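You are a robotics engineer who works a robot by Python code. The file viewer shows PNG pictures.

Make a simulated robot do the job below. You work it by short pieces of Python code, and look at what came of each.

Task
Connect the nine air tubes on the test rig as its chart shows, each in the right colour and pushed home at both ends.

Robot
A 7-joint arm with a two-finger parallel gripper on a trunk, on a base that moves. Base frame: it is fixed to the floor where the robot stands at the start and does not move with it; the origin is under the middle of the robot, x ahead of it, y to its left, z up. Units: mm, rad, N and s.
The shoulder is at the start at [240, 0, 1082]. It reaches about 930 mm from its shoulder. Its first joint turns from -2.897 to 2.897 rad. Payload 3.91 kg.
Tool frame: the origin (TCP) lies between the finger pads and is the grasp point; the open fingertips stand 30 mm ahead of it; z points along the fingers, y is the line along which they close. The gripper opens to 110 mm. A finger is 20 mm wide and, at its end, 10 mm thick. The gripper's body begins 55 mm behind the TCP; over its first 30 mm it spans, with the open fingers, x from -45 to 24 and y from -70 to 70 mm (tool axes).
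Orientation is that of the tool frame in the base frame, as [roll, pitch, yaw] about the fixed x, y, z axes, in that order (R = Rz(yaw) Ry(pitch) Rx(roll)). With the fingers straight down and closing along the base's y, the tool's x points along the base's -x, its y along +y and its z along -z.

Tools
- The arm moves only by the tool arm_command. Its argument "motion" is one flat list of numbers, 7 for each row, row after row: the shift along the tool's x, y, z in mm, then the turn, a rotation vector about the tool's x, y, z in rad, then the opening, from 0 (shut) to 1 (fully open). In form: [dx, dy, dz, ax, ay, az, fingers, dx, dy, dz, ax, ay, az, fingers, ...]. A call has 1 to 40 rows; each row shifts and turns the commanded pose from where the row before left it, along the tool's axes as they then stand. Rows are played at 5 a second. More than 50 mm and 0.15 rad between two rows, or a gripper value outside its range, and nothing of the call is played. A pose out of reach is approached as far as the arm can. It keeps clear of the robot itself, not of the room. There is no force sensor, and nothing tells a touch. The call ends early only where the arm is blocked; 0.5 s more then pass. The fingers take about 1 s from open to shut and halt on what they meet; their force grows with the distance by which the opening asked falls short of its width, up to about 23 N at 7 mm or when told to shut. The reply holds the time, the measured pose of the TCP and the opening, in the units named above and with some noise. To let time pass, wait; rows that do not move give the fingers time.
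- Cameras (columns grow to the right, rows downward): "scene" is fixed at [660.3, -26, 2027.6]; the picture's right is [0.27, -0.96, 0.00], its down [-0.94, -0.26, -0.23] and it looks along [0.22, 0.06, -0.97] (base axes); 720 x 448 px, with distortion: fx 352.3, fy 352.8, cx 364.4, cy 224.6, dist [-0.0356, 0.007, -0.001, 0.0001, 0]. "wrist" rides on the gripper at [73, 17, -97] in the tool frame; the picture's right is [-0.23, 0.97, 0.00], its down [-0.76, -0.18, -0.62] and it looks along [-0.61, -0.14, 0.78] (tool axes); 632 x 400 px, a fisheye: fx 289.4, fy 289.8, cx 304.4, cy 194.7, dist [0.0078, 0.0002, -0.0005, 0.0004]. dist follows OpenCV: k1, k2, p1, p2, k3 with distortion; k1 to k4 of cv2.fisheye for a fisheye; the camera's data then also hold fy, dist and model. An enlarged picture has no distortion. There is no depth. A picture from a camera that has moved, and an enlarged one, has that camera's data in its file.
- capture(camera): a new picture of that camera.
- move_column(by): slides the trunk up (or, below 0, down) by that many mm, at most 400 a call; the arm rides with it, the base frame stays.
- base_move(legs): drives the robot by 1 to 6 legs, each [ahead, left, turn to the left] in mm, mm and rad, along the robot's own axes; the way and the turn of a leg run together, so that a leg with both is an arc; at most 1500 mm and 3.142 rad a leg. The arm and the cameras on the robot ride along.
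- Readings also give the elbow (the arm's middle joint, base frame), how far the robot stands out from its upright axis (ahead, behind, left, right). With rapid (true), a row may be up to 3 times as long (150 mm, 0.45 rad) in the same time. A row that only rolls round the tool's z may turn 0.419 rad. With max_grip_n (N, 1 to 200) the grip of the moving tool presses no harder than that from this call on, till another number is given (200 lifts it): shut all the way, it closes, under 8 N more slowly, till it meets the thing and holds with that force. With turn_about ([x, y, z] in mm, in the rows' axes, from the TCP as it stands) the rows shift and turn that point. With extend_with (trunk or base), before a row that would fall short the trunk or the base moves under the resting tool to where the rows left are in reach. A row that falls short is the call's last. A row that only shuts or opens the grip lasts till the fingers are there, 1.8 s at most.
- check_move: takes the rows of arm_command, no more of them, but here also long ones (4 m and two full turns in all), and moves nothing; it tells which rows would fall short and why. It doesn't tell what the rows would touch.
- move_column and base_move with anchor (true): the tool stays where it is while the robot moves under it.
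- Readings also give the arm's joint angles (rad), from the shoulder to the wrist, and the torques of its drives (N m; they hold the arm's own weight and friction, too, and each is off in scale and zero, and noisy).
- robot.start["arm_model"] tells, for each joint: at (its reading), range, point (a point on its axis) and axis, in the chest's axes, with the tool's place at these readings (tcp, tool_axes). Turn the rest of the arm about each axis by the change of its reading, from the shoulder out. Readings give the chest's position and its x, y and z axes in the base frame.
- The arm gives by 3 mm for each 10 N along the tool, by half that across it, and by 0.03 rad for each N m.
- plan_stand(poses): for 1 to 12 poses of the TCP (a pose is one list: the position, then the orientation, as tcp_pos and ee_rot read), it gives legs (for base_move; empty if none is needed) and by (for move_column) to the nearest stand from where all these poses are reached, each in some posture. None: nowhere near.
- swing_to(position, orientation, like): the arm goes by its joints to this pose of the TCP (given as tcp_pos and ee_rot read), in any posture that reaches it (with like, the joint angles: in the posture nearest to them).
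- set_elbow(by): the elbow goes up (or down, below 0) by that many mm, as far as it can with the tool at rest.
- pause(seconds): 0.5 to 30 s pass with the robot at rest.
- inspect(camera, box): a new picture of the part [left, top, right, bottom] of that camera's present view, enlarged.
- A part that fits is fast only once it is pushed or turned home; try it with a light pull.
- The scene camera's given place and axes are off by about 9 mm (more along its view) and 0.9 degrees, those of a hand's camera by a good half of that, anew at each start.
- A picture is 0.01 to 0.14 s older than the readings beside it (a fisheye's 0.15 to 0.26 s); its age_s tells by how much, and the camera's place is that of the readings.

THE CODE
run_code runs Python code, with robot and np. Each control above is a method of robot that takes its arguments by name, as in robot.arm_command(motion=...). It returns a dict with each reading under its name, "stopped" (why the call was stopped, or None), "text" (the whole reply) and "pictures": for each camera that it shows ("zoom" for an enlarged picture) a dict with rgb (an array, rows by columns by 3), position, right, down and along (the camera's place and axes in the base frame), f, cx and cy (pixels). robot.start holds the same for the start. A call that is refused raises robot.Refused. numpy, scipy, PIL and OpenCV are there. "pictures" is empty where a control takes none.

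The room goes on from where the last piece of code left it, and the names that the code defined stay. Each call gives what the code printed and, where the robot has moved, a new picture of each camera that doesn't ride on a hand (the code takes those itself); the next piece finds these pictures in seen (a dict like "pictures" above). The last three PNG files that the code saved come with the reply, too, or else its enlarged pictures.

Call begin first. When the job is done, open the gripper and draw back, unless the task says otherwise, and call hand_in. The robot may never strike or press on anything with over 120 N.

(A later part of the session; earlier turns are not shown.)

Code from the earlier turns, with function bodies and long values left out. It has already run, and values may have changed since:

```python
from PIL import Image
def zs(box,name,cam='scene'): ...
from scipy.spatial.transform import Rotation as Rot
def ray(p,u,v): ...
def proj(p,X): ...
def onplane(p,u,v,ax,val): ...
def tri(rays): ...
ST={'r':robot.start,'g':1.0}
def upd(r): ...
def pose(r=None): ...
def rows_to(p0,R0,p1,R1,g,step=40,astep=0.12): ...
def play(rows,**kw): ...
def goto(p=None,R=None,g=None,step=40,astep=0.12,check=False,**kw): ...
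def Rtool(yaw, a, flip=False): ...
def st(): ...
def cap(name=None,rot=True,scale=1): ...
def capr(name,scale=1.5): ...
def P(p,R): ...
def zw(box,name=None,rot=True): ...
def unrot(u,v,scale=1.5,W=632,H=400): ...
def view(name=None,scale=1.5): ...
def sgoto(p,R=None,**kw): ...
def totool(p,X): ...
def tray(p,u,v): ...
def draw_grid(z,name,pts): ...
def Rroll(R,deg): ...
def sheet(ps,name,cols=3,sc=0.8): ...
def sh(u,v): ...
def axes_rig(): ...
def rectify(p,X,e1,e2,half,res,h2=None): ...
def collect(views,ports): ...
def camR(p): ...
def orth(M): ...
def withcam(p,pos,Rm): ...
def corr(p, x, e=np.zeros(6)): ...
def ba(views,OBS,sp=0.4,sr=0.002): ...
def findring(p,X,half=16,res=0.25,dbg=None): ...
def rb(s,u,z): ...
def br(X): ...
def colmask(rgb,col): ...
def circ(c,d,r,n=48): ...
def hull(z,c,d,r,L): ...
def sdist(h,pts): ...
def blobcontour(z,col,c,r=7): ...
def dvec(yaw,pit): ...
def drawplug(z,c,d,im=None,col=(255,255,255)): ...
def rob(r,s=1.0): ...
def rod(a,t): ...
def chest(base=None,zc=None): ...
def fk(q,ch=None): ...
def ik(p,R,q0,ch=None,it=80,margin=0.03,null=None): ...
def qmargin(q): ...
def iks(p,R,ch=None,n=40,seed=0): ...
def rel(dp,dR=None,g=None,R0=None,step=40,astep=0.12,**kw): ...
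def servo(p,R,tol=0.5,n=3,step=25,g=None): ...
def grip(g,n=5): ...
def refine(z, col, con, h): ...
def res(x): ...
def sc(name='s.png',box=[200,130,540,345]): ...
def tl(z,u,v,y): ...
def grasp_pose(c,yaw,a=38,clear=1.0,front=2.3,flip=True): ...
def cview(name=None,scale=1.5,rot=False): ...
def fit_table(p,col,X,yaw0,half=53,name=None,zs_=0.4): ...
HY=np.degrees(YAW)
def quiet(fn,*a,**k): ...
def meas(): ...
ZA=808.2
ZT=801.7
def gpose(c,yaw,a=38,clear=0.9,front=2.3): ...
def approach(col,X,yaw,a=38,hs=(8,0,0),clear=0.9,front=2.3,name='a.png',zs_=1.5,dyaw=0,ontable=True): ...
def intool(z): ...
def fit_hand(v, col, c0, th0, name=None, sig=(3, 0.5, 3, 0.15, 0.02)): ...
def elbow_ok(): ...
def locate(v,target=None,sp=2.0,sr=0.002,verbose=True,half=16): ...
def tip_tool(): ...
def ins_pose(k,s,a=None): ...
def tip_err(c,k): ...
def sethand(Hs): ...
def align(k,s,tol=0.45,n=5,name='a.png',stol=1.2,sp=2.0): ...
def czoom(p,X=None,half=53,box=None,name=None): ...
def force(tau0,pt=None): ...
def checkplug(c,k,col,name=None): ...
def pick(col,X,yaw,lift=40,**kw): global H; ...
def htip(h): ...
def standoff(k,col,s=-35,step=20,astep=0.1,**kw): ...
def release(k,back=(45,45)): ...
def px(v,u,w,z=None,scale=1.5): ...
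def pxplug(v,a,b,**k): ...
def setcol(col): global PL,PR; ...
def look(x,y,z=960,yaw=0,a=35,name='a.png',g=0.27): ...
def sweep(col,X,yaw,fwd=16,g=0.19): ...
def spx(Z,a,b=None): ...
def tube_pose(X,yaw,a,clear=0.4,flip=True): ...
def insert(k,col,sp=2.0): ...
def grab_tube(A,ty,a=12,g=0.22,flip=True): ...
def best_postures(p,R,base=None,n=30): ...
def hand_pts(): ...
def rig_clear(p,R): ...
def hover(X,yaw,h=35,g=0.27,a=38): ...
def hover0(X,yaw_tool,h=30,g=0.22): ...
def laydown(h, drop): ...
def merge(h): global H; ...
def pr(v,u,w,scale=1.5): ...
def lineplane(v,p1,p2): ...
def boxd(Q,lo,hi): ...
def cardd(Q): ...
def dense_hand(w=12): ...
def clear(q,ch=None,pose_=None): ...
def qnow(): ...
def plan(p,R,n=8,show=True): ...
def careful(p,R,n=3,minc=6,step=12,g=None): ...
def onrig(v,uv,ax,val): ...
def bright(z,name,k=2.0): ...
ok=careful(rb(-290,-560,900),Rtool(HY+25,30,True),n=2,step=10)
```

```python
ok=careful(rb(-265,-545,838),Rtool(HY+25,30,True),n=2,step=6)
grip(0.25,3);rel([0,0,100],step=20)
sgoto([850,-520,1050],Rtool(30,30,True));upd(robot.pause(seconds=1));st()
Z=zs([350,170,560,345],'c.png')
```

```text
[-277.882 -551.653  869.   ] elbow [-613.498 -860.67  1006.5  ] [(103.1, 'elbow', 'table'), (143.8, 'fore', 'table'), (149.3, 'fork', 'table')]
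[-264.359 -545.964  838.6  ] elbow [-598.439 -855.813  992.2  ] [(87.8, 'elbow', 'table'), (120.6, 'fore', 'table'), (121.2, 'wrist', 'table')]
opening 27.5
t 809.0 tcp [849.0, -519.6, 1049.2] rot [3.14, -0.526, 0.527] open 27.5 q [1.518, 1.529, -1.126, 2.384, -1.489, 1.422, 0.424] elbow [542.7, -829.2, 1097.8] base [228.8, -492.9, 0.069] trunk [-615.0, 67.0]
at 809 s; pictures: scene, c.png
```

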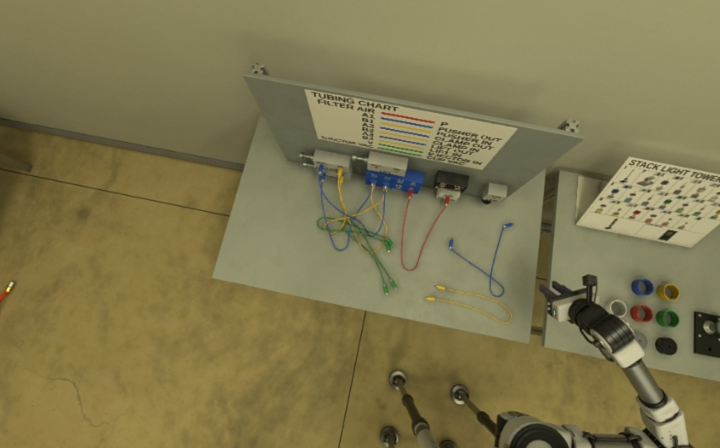

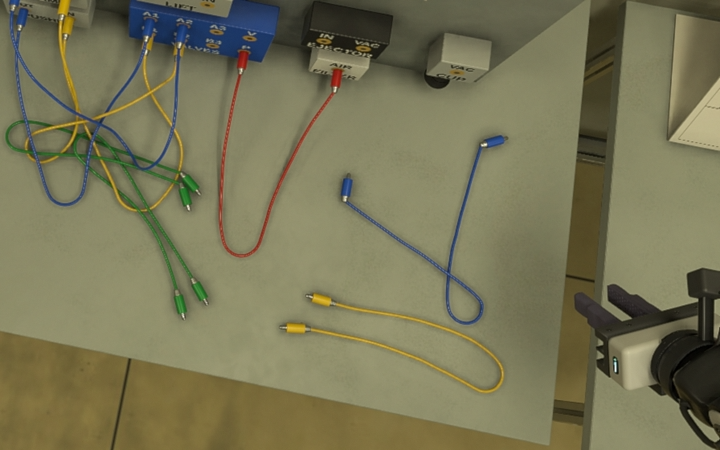

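```python
r=upd(robot.base_move(legs=[[0,380,0]]));upd(robot.pause(seconds=2));st()
setcol('g')
sgoto([870,-80,1020],Rtool(-40,25,True))
v=look(885,-60,920,-100,30,name='a.png',g=0.6);z=czoom(v,[880,-70,805],half=75,name='b.png')
```

```text
t 814.5 tcp [826.3, -137.1, 1049.0] rot [3.14, -0.526, 0.527] open 27.5 q [1.518, 1.529, -1.126, 2.384, -1.489, 1.422, 0.424] elbow [517.5, -448.9, 1103.0] base [206.6, -109.5, 0.061] trunk [-614.0, 68.0]
t 820.6 tcp [885.2, -61.7, 921.7] rot [-3.141, -0.529, -1.738] open 66.3 q [0.691, 1.876, -1.801, 1.899, -1.447, 1.78, 2.946] elbow [743.0, -269.7, 1198.5] base [206.6, -109.5, 0.061] trunk [-614.0, 68.0]
at 821 s; pictures: scene, a.png, b.png
```

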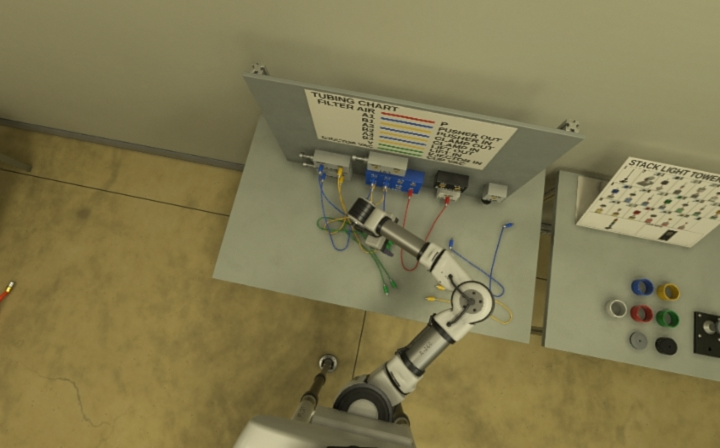

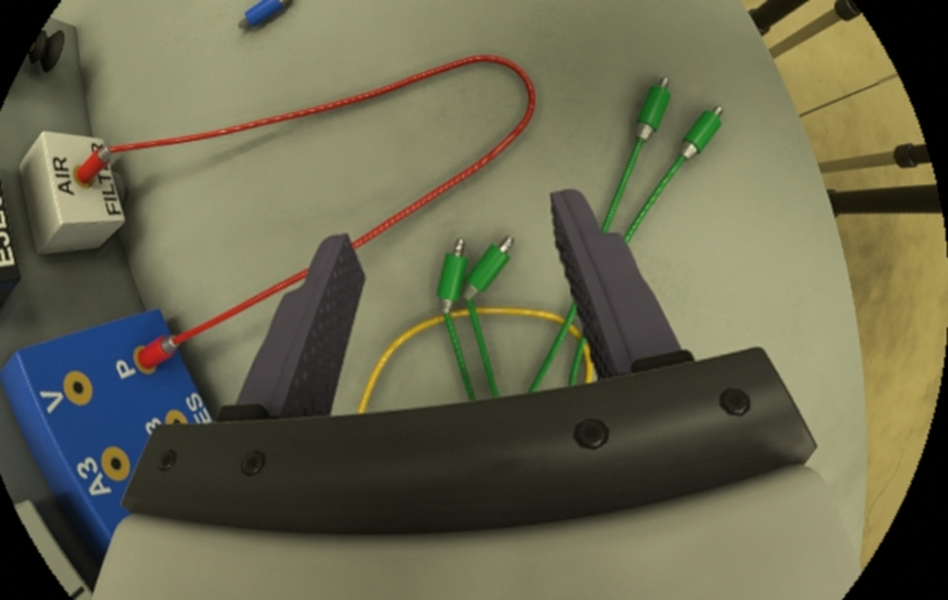

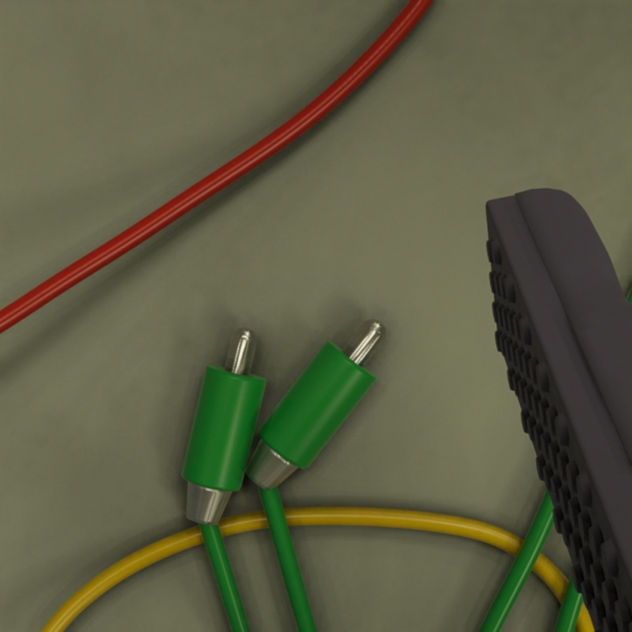

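```python
XG=onplane(z,317,405,2,ZA);B=onplane(z,377,324,2,ZA);yG=np.degrees(np.arctan2(*(B-XG)[[1,0]]));print(XG,yG)
gp,gR=grasp_pose(XG,yG);print(rig_clear(gp,gR))
for base in (None,(190,200,0.06),(190,300,0.06),(225,-300,0.066),(235,-420,0.066)):
    best_postures(gp,gR,base)
```

```text
[883.025 -54.992 808.2  ] -146.23966995263842
19.7
None neg (array([ 0.526,  1.712, -2.009,  1.482, -1.153,  1.779, -2.808]), np.float64(0.19)) pos None
(190, 200, 0.06) neg None pos (array([ 0.9  ,  1.831, -2.241,  1.34 , -1.292,  1.654,  2.872]), np.float64(0.13))
(190, 300, 0.06) neg None pos (array([ 0.978,  1.757, -2.222,  1.126, -1.413,  1.672,  2.641]), np.float64(0.34))
(225, -300, 0.066) neg (array([ 0.136,  1.613, -1.921,  1.254, -1.069,  1.822, -2.591]), np.float64(0.19)) pos None
(235, -420, 0.066) neg (array([-0.202,  1.531, -1.853,  0.86 , -1.08 ,  1.908, -2.599]), np.float64(0.1)) pos None
at 821 s; pictures: none, as the robot has not moved
```

```python
sgoto([860,-60,1030],Rtool(0,25,True),g=0.19)
r=upd(robot.base_move(legs=[[0,-120,0]]));upd(robot.pause(seconds=2));st()
sgoto([860,-100,1020],Rtool(110,25,True))
sgoto([870,-70,980],Rtool(200,30,True))
hover(XG,yG+360,h=25,g=0.19);v=cview('a.png');z=czoom(v,XG,half=75,name='b.png')
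```

```text
t 827.9 tcp [867.8, -178.9, 1028.1] rot [-3.132, -0.441, -0.01] open 20.9 q [1.19, 1.836, -1.316, 2.334, -1.623, 1.422, 1.283] elbow [634.6, -509.3, 1202.4] base [209.4, -232.6, 0.067] trunk [-615.0, 68.0]
rig clearance 19.7
t 837.4 tcp [896.0, -48.9, 858.6] rot [3.137, -0.659, -2.551] open 20.9 q [0.319, 1.646, -1.873, 1.372, -1.115, 1.873, -2.639] elbow [810.1, -271.4, 1114.7] base [209.4, -232.6, 0.067] trunk [-615.0, 68.0]
at 837 s; pictures: scene, a.png, b.png
```

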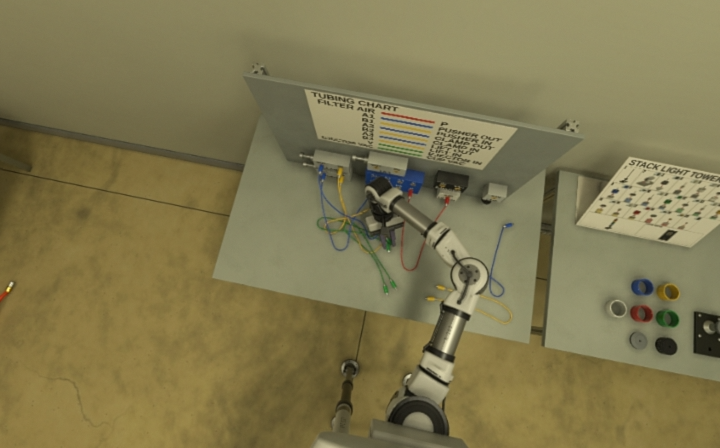

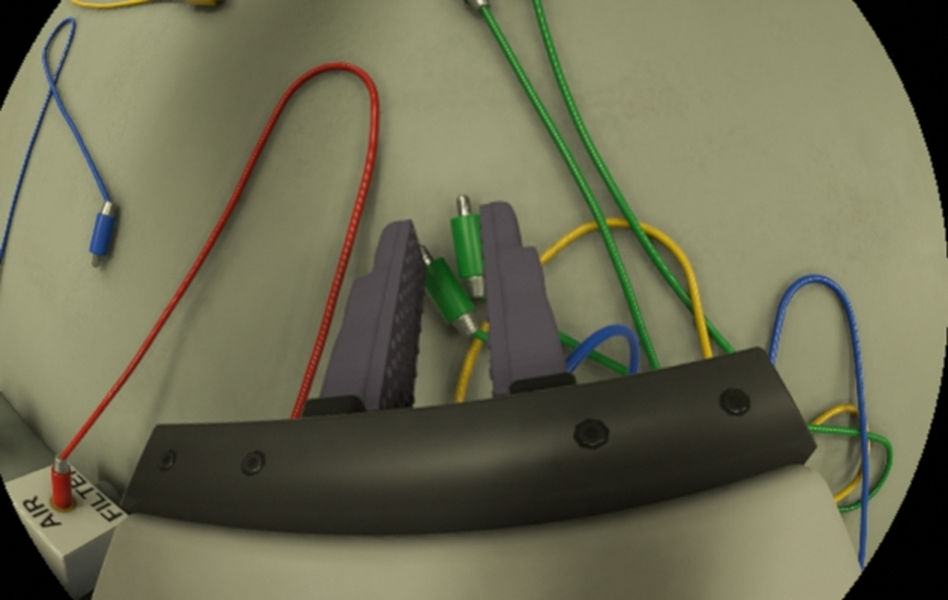

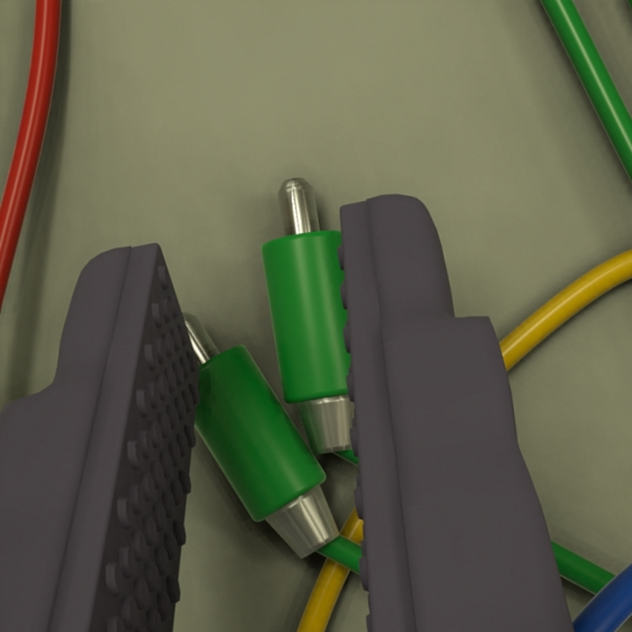

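```python
grip(0.27,2);v=cview();ff=fit_table(v,'g',XG,yG,name='a.png')
gp,gR=gpose(ff[0],ff[1]);h=dvec(np.radians(ff[1]),0);gp[2]=ZT+1.2+30*np.cos(np.radians(38))+10*np.sin(np.radians(38))
rel(gp+h*17+[0,0,8]-v['tcp'],gR@v['R'].T,R0=v['R'],step=8,g=0.21);upd(robot.pause(seconds=0.5));v=cview()
rel(gp+h*17-v['tcp'],R0=v['R'],step=4);upd(robot.pause(seconds=0.5));tau0=np.array(ST['r']['joint torques'])
ims=[]
for d in (9,8):
    rel(-h*d,R0=v['R'],step=2);upd(robot.pause(seconds=0.5));v=cview();print(gp-v['tcp'],force(tau0,v['tcp']));ims.append(czoom(v,ff[0],half=75)['rgb'])
Image.fromarray(np.hstack(ims)).save('b.png')
```

```text
opening 29.9
plug [881.748 -54.693 808.146] yaw -147.3 pitch 0.1 med 0.31 n 519/708
[ 4.814  5.369 -0.84 ] [ 0.404 -0.033 -0.168]
[-1.428 -0.227 -0.257] [ 0.401 -0.118  0.028]
at 845 s; pictures: scene, a.png, b.png
```

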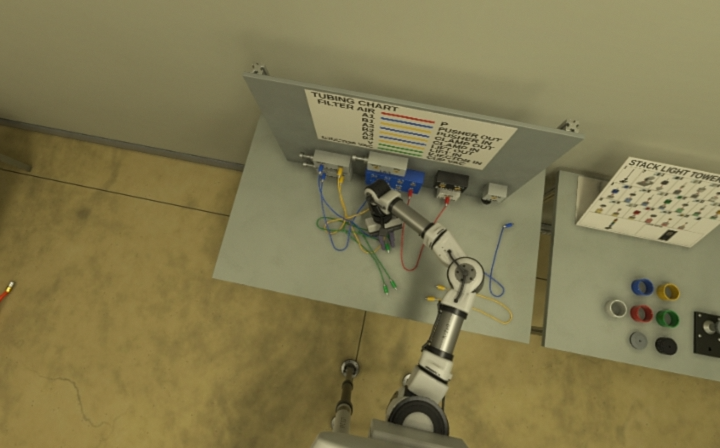

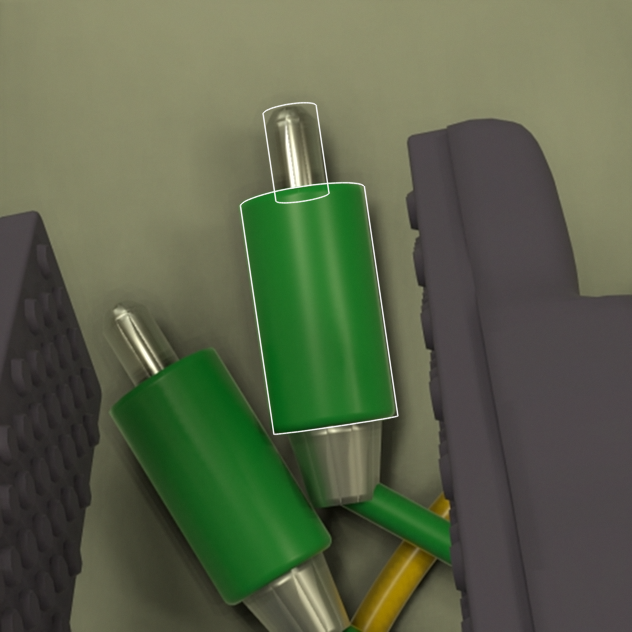

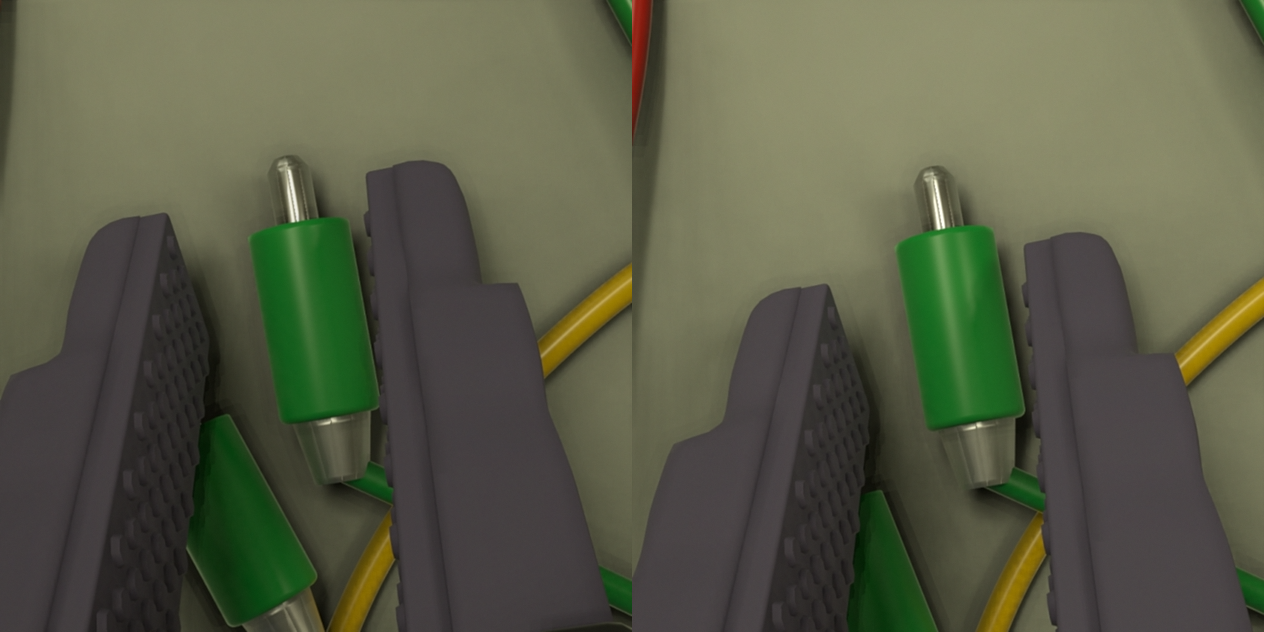

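```python
if pick('g',ff[0],ff[1],lift=70,hs=(0,)):
    ims=[]
    for q,y_,a_ in [([860,-170,960],185,38),([850,-270,1030],150,40)]:
        if sgoto(q,Rtool(y_,a_,True),step=10,astep=0.06) is None:break
        upd(robot.pause(seconds=0.5));st()
        ims.append(zs([290,165,490,320],'c.png')['rgb'])
    Image.fromarray(np.hstack(ims)).save('c.png')
```

```text
plug [881.034 -53.692 807.826] yaw -147.5 pitch 0.6 med 0.18 n 740/809
plug [880.571 -55.094 807.407] yaw -147.4 pitch -0.1 med 0.15 n 792/818
left [-0.409  0.077  0.346] ang 0.004
pre [-1.191  0.888 29.355] th 51.8 tip [15.153  0.831 42.217]
opening 11.5
in hand [-0.253  0.19  27.903] th 52.0 side 2.7 med 0.40 n 162/823 tip [16.122  1.186 40.688]
H tip [15.153  0.554 42.217] th 51.8
t 853.3 tcp [859.9, -170.0, 959.0] rot [-3.14, -0.669, -3.057] open 11.5 q [0.763, 1.892, -1.817, 1.663, -0.792, 1.785, -2.351] elbow [738.2, -409.2, 1204.1] base [209.4, -232.6, 0.067] trunk [-615.0, 68.0]
t 857.1 tcp [850.6, -269.2, 1031.6] rot [-3.137, -0.698, 2.617] open 11.5 q [1.145, 1.969, -1.707, 1.681, -0.578, 1.752, -2.072] elbow [641.3, -492.2, 1238.4] base [209.4, -232.6, 0.067] trunk [-615.0, 68.0]
at 857 s; pictures: scene, a.png, b.png, c.png
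```

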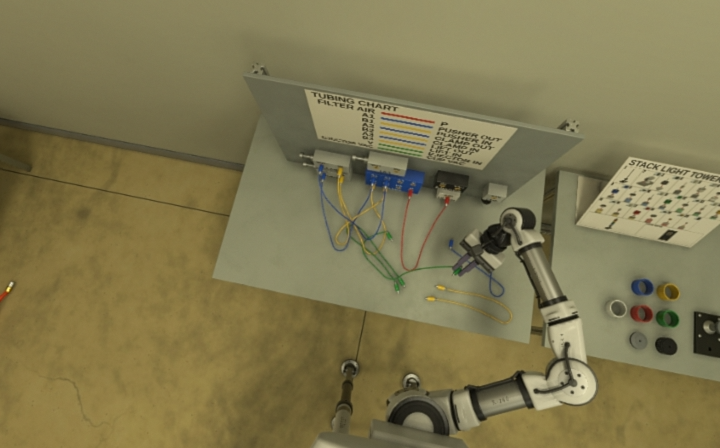

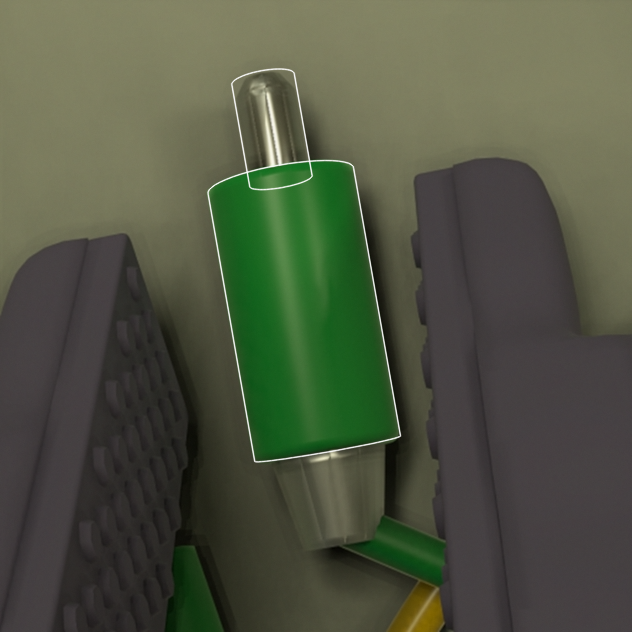

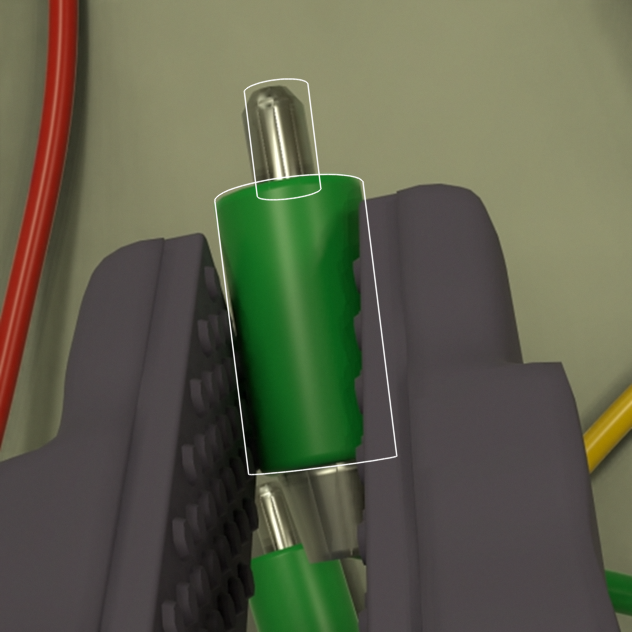

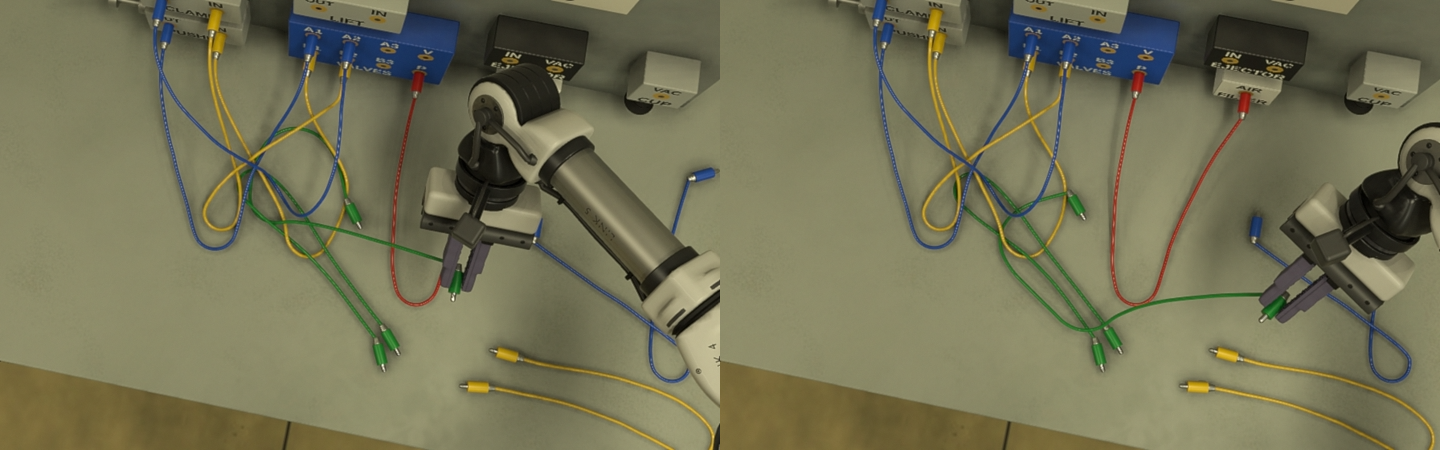

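```python
ims=[zs([330,200,430,300],'c.png')['rgb']]
for q,y_,a_ in [([860,-320,1110],120,45),([870,-340,1190],95,50)]:
    if sgoto(q,Rtool(y_,a_,True),step=8,astep=0.06) is None:break
    upd(robot.pause(seconds=0.5));st()
    ims.append(zs([330,200,430,300],'c.png')['rgb'])
Image.fromarray(np.hstack([i[:,100:620] for i in ims])).save('c.png')
```

```text
t 860.5 tcp [859.3, -320.9, 1109.4] rot [3.133, -0.789, 2.096] open 11.5 q [1.36, 1.937, -1.531, 1.595, -0.422, 1.731, -1.7] elbow [576.1, -528.6, 1232.1] base [209.4, -232.6, 0.067] trunk [-615.0, 68.0]
t 863.7 tcp [869.9, -340.3, 1190.0] rot [3.138, -0.867, 1.664] open 11.5 q [1.485, 1.909, -1.326, 1.564, -0.368, 1.618, -1.307] elbow [536.3, -542.1, 1227.1] base [209.4, -232.6, 0.067] trunk [-615.0, 68.0]
at 864 s; pictures: scene, c.png
```

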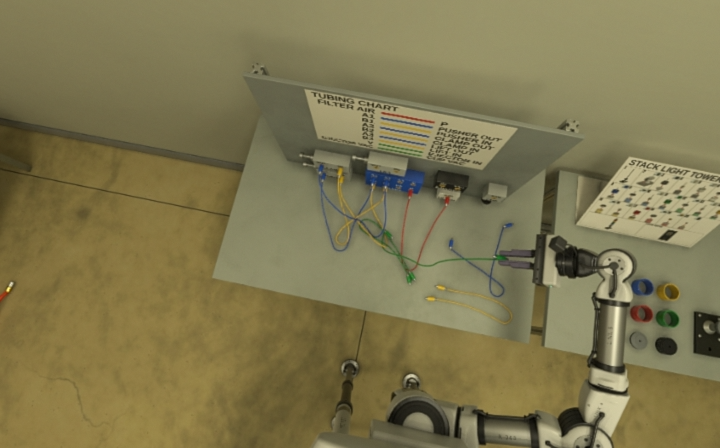

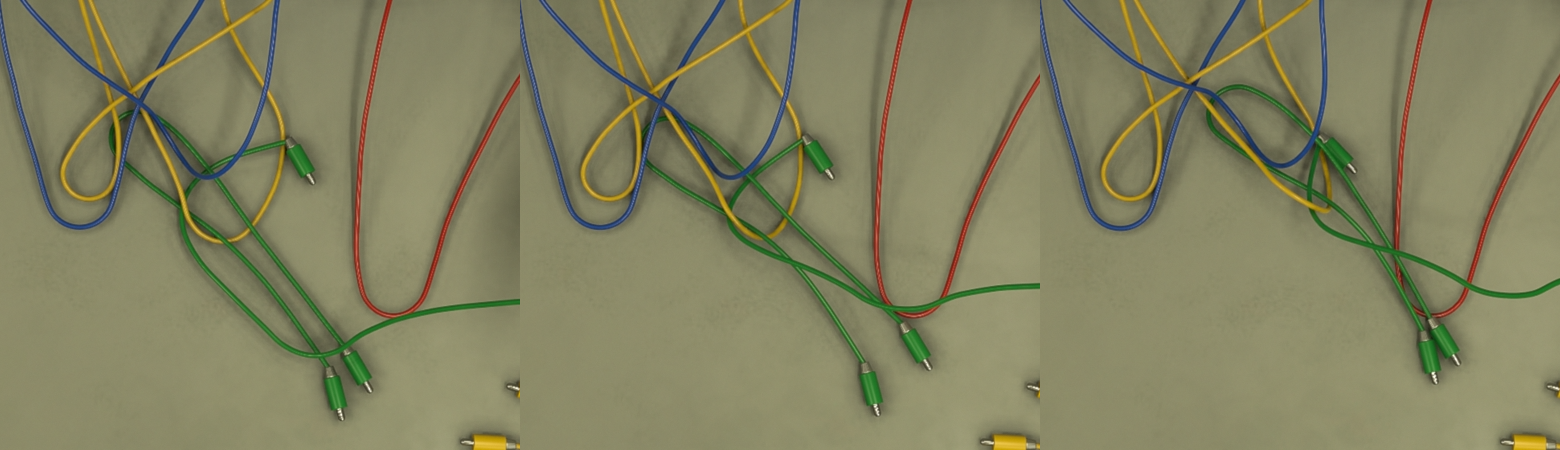

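```python
ims=[]
for q,y_,a_ in [([875,-360,1240],80,55),([880,-390,1280],65,58),([885,-420,1315],50,62)]:
    if sgoto(q,Rtool(y_,a_,True),step=8,astep=0.06) is None:break
    upd(robot.pause(seconds=0.5));st()
    ims.append(zs([350,200,450,300],'c.png')['rgb'])
Image.fromarray(np.hstack([i[:,100:620] for i in ims])).save('c.png')
```

```text
t 866.1 tcp [874.9, -359.5, 1239.9] rot [-3.139, -0.965, 1.397] open 11.5 q [1.569, 1.902, -1.227, 1.55, -0.335, 1.501, -1.108] elbow [507.7, -548.4, 1228.5] base [209.4, -232.6, 0.067] trunk [-615.0, 68.0]
t 868.3 tcp [880.8, -388.0, 1278.5] rot [-3.136, -1.008, 1.128] open 11.5 q [1.653, 1.916, -1.148, 1.546, -0.377, 1.377, -0.925] elbow [480.8, -545.4, 1235.9] base [209.4, -232.6, 0.067] trunk [-615.0, 68.0]
t 871.0 tcp [883.8, -421.7, 1316.2] rot [3.136, -1.085, 0.881] open 11.5 q [1.733, 1.915, -1.075, 1.555, -0.447, 1.23, -0.756] elbow [451.2, -548.6, 1237.1] base [209.4, -232.6, 0.067] trunk [-615.0, 68.0]
at 871 s; pictures: scene, c.png
```

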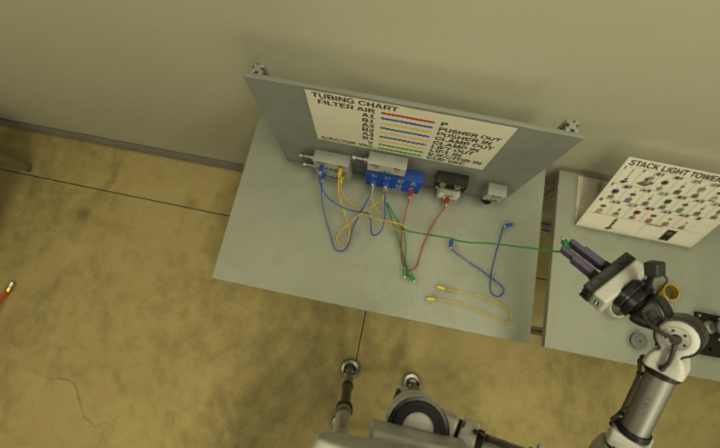

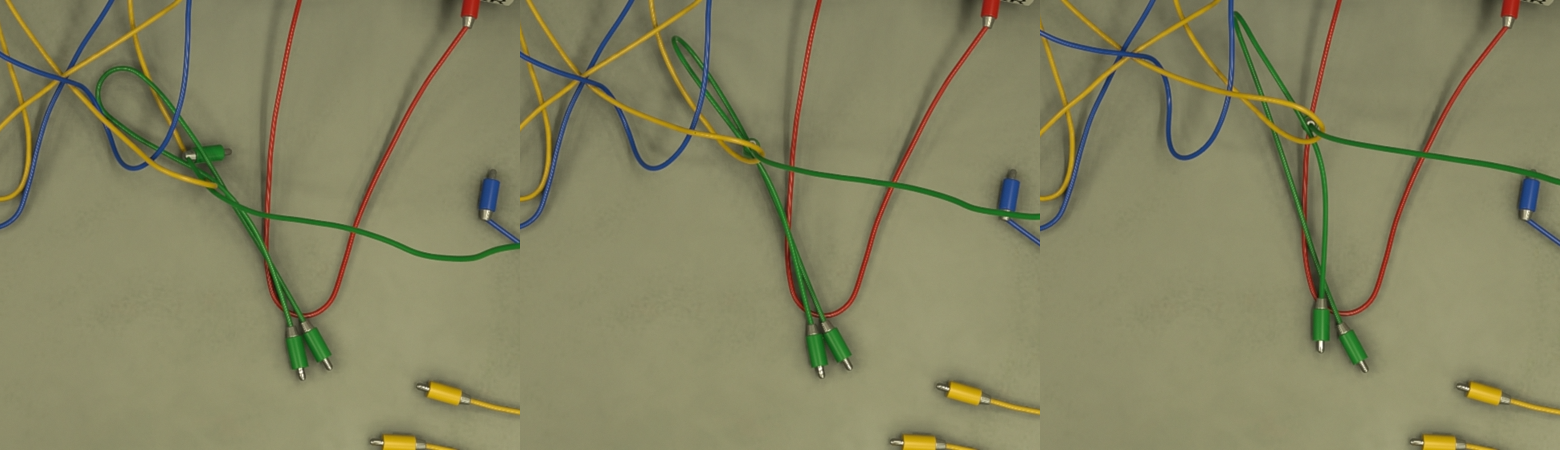

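```python
Z1=zs([370,200,440,260],'a.png');Z2=zs([300,160,460,290],'b.png')
```

```text
at 872 s; pictures: a.png, b.png
```

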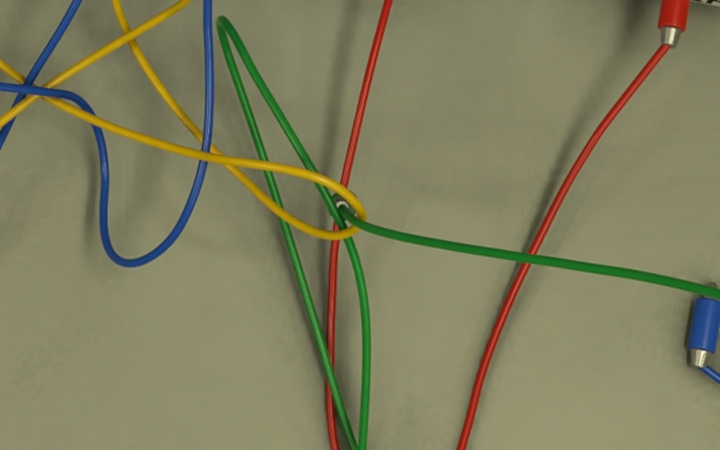

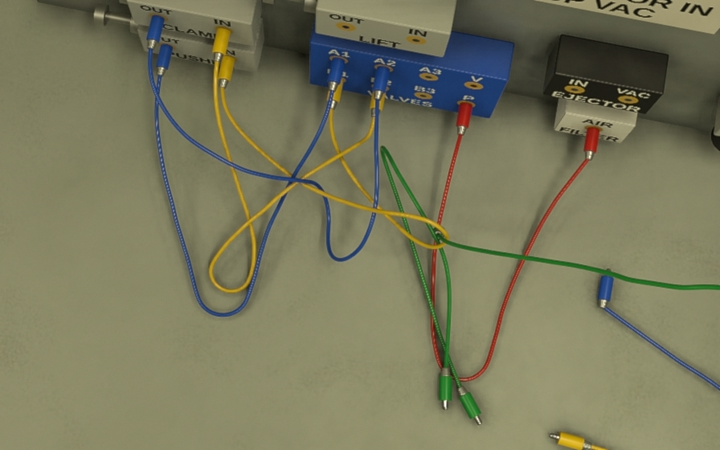

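```python
ims=[];p0=pose()[0];p1=np.array([900,-290,1430.])
for i in range(1,7):
    tau0=np.array(ST['r']['joint torques'])
    if sgoto(p0+(p1-p0)*i/6,Rtool(50-3*i,62+3*i,True),step=8,astep=0.06) is None:break
    upd(robot.pause(seconds=0.5));F=force(tau0);print(ST['r']['tcp_pos'],F)
    if i%2==0: ims.append(zs([360,190,450,280],'c.png')['rgb'])
    if np.linalg.norm(F)>5:break
st();Image.fromarray(np.hstack([i[:,100:620] for i in ims])).save('c.png')
```

```text
[887.0, -400.7, 1335.1] [-0.306 -1.299  0.409]
[888.8, -376.6, 1353.5] [ 0.666 -0.127 -0.206]
[891.2, -356.7, 1374.0] [ 0.472 -0.348  0.036]
[896.0, -332.5, 1392.4] [ 0.688 -0.712  0.234]
[897.4, -313.4, 1410.7] [ 0.787 -0.54  -0.281]
[900.1, -289.8, 1430.5] [2.112 0.87  0.08 ]
t 884.3 tcp [900.1, -289.8, 1430.5] rot [3.136, -1.392, 0.566] open 11.5 q [1.522, 1.834, -0.703, 1.831, -1.169, 0.892, 0.164] elbow [516.0, -550.2, 1219.4] base [209.4, -232.6, 0.067] trunk [-615.0, 68.0]
at 884 s; pictures: scene, c.png
```

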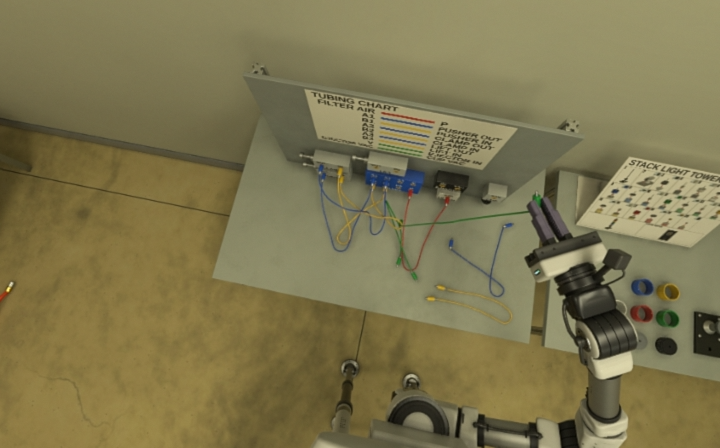

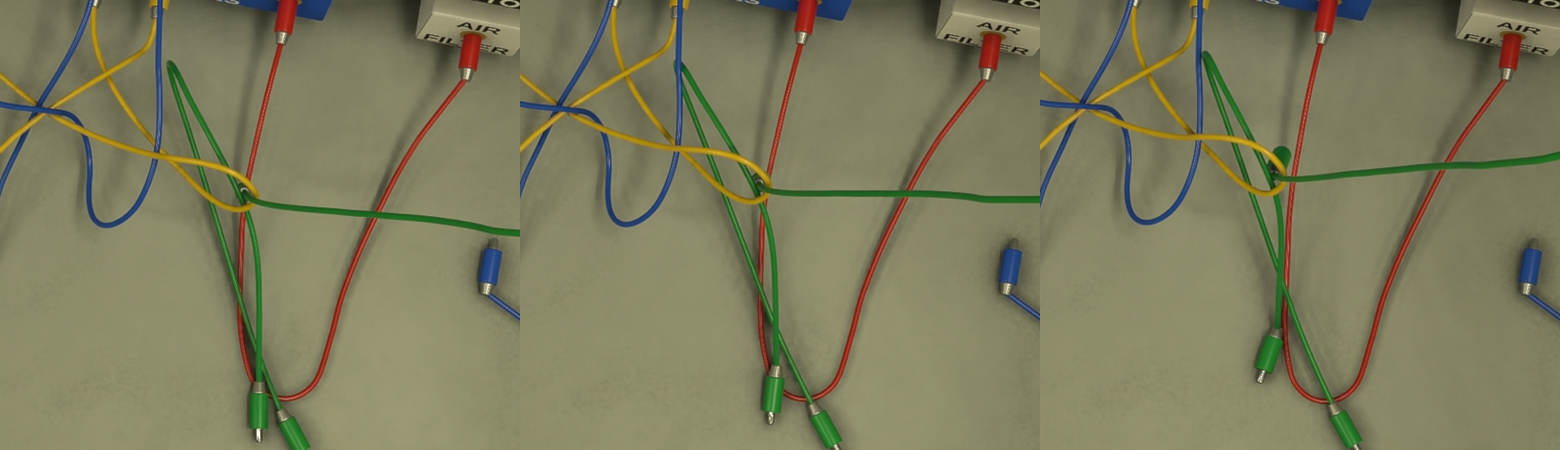

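```python
Z1=zs([382,205,422,240],'a.png');v=cview('b.png');z=czoom(v,[930,-90,900],half=53,name='c.png')
```

```text
at 885 s; pictures: a.png, b.png, c.png
```

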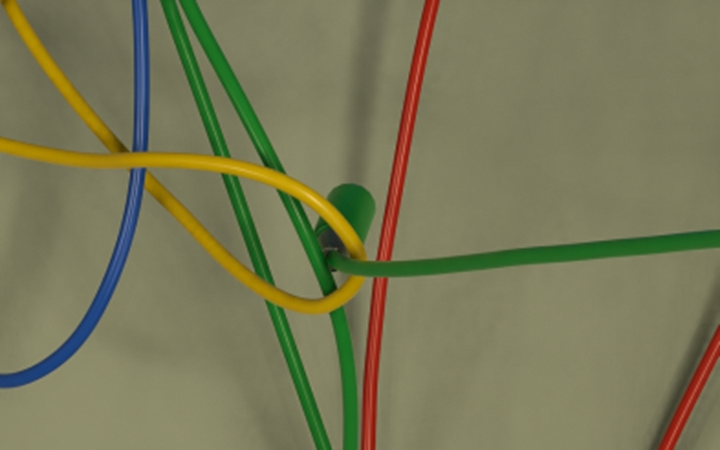

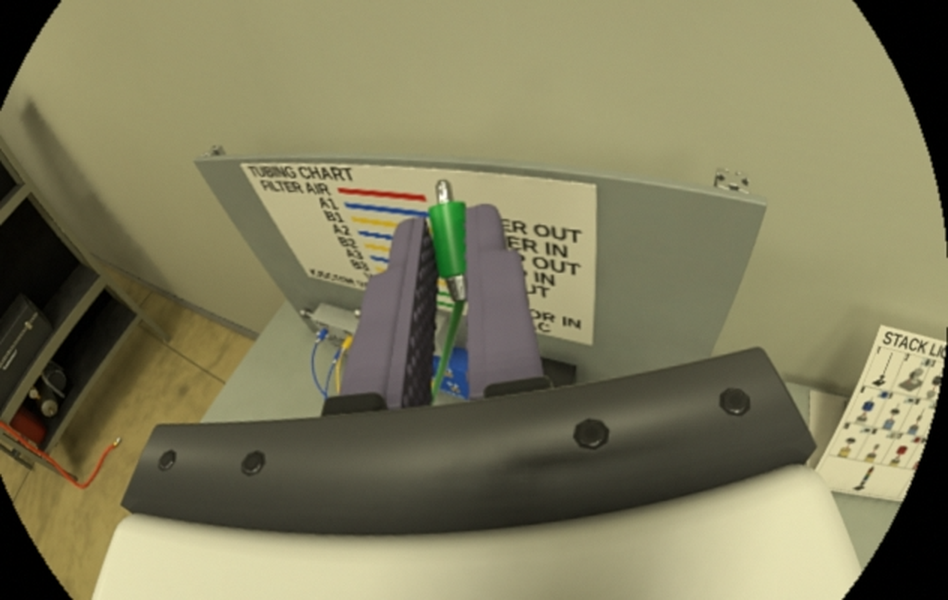

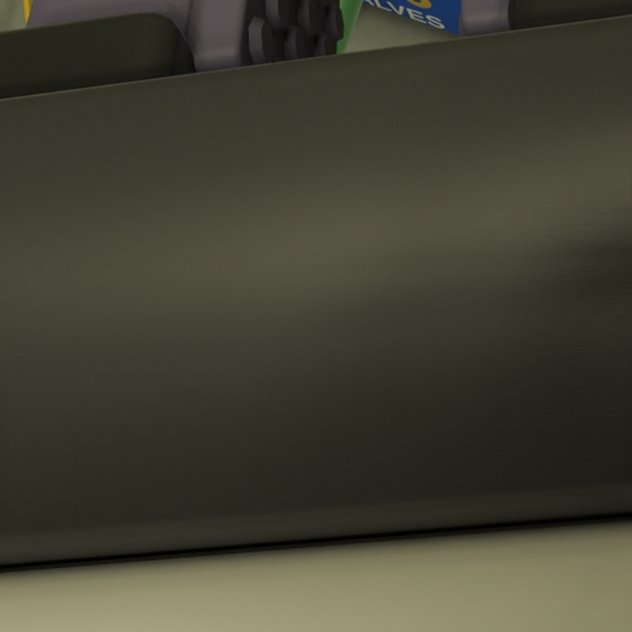

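```python
def steps(p1,R1,n,box=None,every=1,lim=5):
    ims=[];p0,R0=pose();p1=np.array(p1,float);rv=Rot.from_matrix(R0.T@R1).as_rotvec()
    for i in range(1,n+1):
        tau0=np.array(ST['r']['joint torques'])
        if sgoto(p0+(p1-p0)*i/n,R0@Rot.from_rotvec(rv*i/n).as_matrix(),step=8,astep=0.06) is None:break
        upd(robot.pause(seconds=0.5));F=force(tau0);print(ST['r']['tcp_pos'],F)
        if box and i%every==0: ims.append(zs(box,'c.png')['rgb'])
        if np.linalg.norm(F)>lim:break
    st()
    if ims: Image.fromarray(np.hstack([i[:,100:620] for i in ims])).save('c.png')
steps([880,-170,1475],Rtool(40,85,True),6,[350,180,450,280],2)
```

```text
[895.7, -271.0, 1437.7] [-0.047 -0.482  0.009]
[894.7, -248.3, 1444.1] [ 0.348 -0.074 -0.114]
[890.1, -230.3, 1454.6] [-0.149 -0.228  0.019]
[885.4, -210.2, 1459.0] [ 0.413 -0.38   0.09 ]
[884.2, -189.3, 1468.7] [ 0.098 -0.071  0.1  ]
[879.5, -171.2, 1473.1] [-0.292 -0.587 -0.065]
t 894.4 tcp [879.5, -171.2, 1473.1] rot [-3.078, -1.483, 0.644] open 11.5 q [1.408, 1.969, -0.677, 1.868, -1.19, 0.745, 0.337] elbow [547.8, -522.8, 1261.7] base [209.4, -232.6, 0.067] trunk [-615.0, 68.0]
at 894 s; pictures: scene, c.png
```

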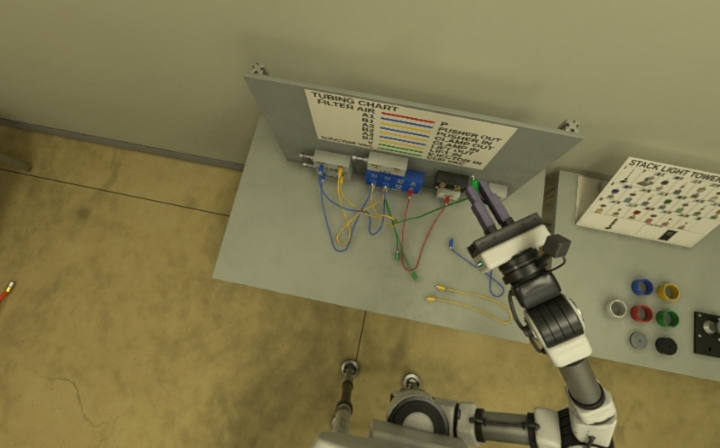

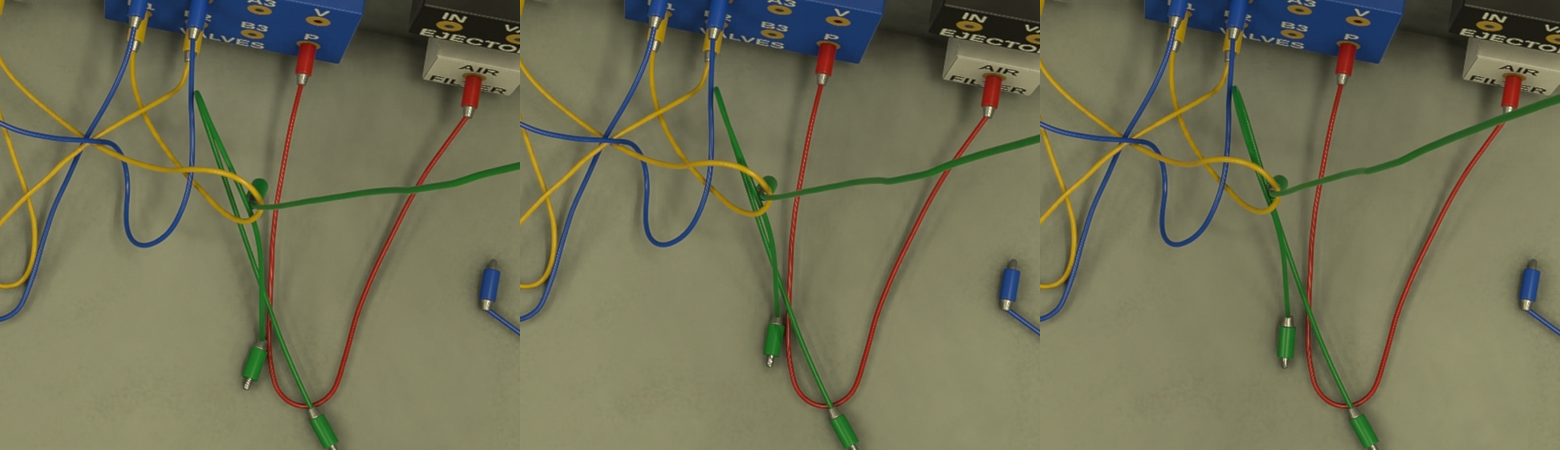

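```python
for i in range(2):
    tau0=np.array(ST['r']['joint torques']);upd(robot.move_column(by=22));upd(robot.pause(seconds=0.5));F=force(tau0);print(ST['r']['tcp_pos'],F)
    if np.linalg.norm(F)>5:break
else:
    steps([870,-10,1515],Rtool(55,88,True),6,[340,175,440,275],2)
```

```text
[879.9, -170.7, 1494.7] [0.089 0.074 0.089]
[879.5, -170.3, 1516.5] [ 0.679  0.445 -0.263]
[877.9, -144.8, 1517.0] [-0.691 -0.844 -0.055]
[875.4, -116.7, 1517.1] [0.128 0.2   0.05 ]
[876.4, -89.6, 1515.6] [ 0.257  0.534 -0.072]
[871.9, -64.5, 1515.5] [-0.838 -1.132 -0.099]
[871.4, -35.2, 1514.8] [0.559 0.589 0.129]
[872.2, -9.8, 1513.9] [-0.859 -0.093 -0.231]
t 909.1 tcp [872.2, -9.8, 1513.9] rot [3.126, -1.543, 0.974] open 11.5 q [0.965, 1.944, -0.723, 1.878, -1.496, 0.737, 0.538] elbow [673.6, -453.0, 1300.3] base [209.4, -232.6, 0.067] trunk [-659.0, 24.0]
at 909 s; pictures: scene, c.png
```

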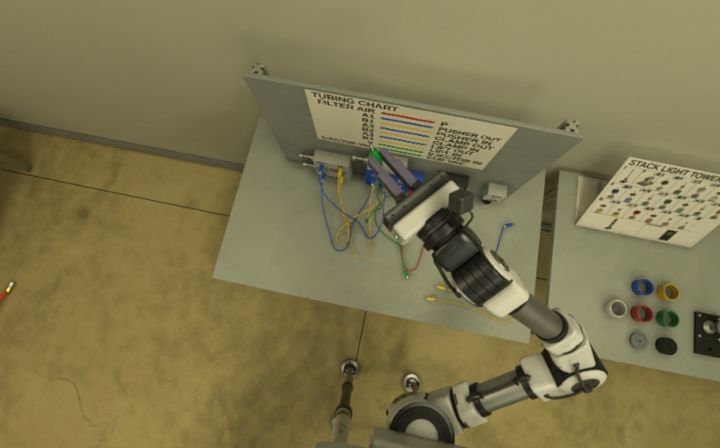

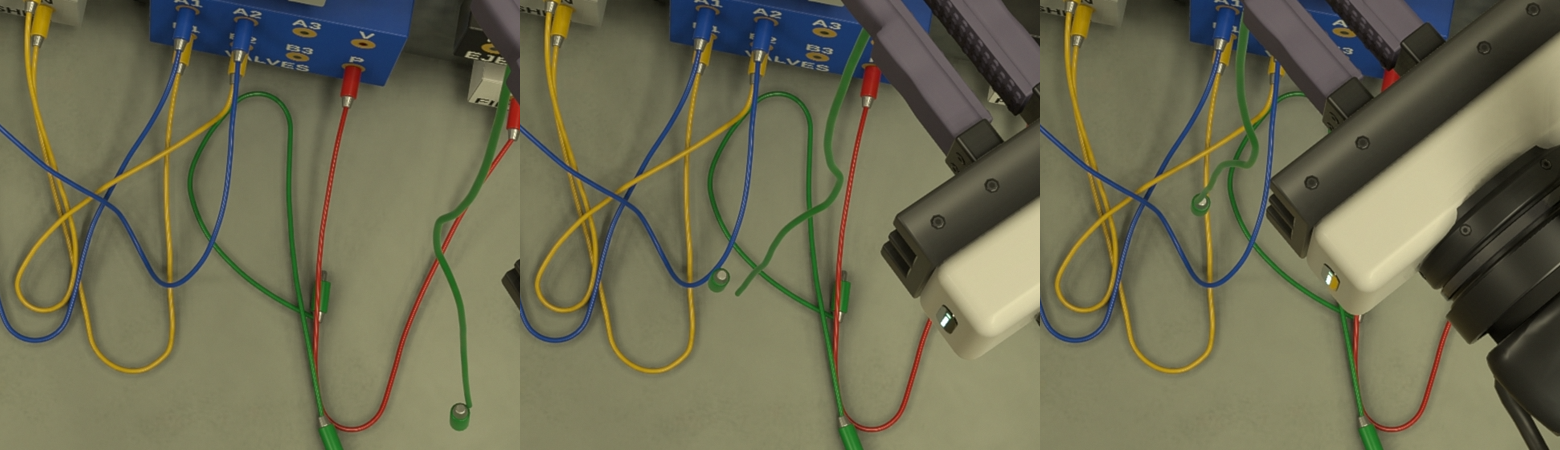

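```python
r=sgoto([735,175,1470],Rtool(75,85,True),step=8,astep=0.05);upd(robot.pause(seconds=5));st()
zs([280,200,400,310],'a.png')
if r is not None:
    sgoto([755,150,1425],Rtool(70,82,True),step=5,astep=0.05)
    sgoto([820,70,1365],Rtool(55,72,True),step=7,astep=0.05)
    sgoto([900,-50,1230],Rtool(30,55,True),step=10,astep=0.06);upd(robot.pause(seconds=0.5));st()
    zs([280,180,460,320],'b.png')
```

```text
t 923.6 tcp [732.4, 174.8, 1470.7] rot [3.105, -1.482, 1.345] open 11.5 q [0.459, 1.936, -0.766, 1.974, -1.728, 0.841, 0.757] elbow [764.6, -315.8, 1294.8] base [209.4, -232.6, 0.067] trunk [-659.0, 24.0]
t 935.7 tcp [899.8, -49.2, 1229.4] rot [3.139, -0.961, 0.521] open 11.5 q [0.995, 1.808, -1.037, 2.255, -1.815, 1.227, 0.983] elbow [683.2, -471.6, 1244.8] base [209.4, -232.6, 0.067] trunk [-659.0, 24.0]
at 936 s; pictures: scene, a.png, b.png
```

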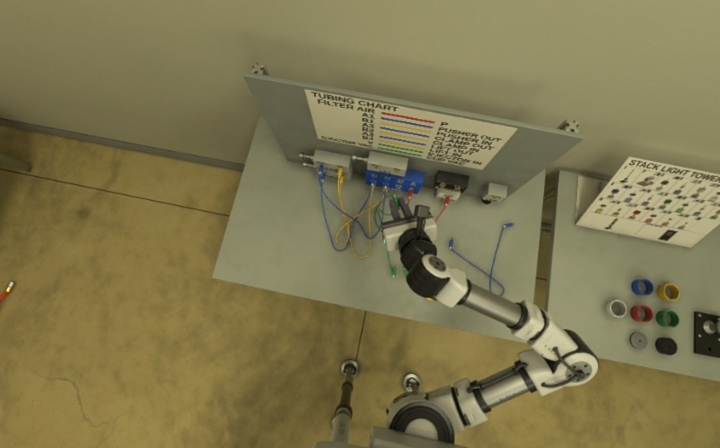

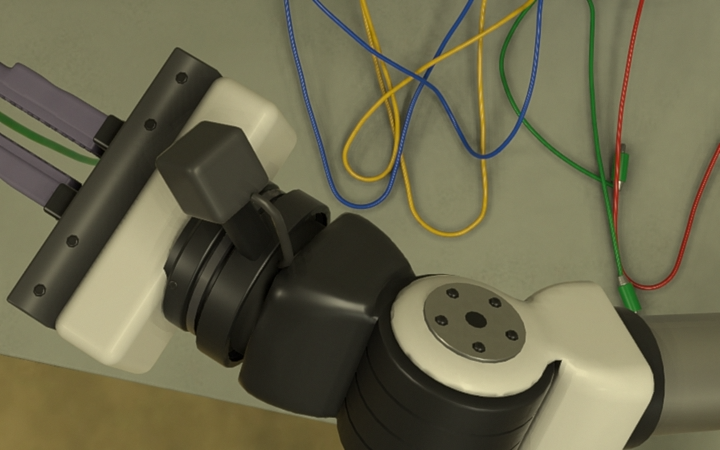

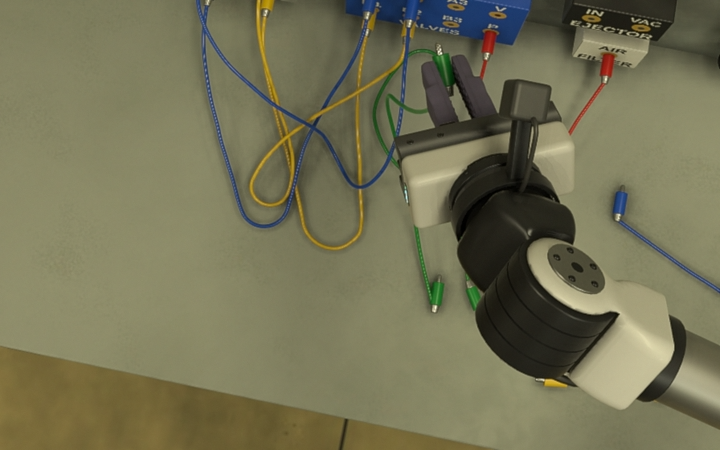

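```python
sgoto([970,-160,1080],Rtool(10,42,True),step=10,astep=0.06)
upd(robot.move_column(by=-44))
c=standoff('EI','g',s=-45,step=10);zs([320,170,500,320],'c.png')
```

```text
t 944.1 tcp [1014.0, -174.0, 974.1] rot [3.134, -0.669, 0.087] open 11.5 q [1.025, 1.627, -1.515, 2.046, -2.084, 1.255, 1.093] elbow [686.9, -488.6, 1123.6] base [209.4, -232.6, 0.067] trunk [-615.0, 68.0]
in hand [-0.58   0.611 28.   ] th 50.4 side 1.0 med 0.25 n 248/674 tip [15.451  0.975 41.246]
H tip [15.153  0.554 42.217] th 51.8
rings [('A3', 0.6, 8.89), ('V', 0.09, 9.07), ('LI', 0.31, 8.9), ('EI', 0.05, 9.18), ('EV', 0.03, 9.14), ('CV', 0.53, 9.01)] shift [ 0.897  2.045 -0.142] [-0.032 -1.243 -0.429]
(array([-44.687,  -1.38 ,  -0.143]), array([-0.243,  0.216]))
at 944 s; pictures: scene, a.png, b.png, c.png
```

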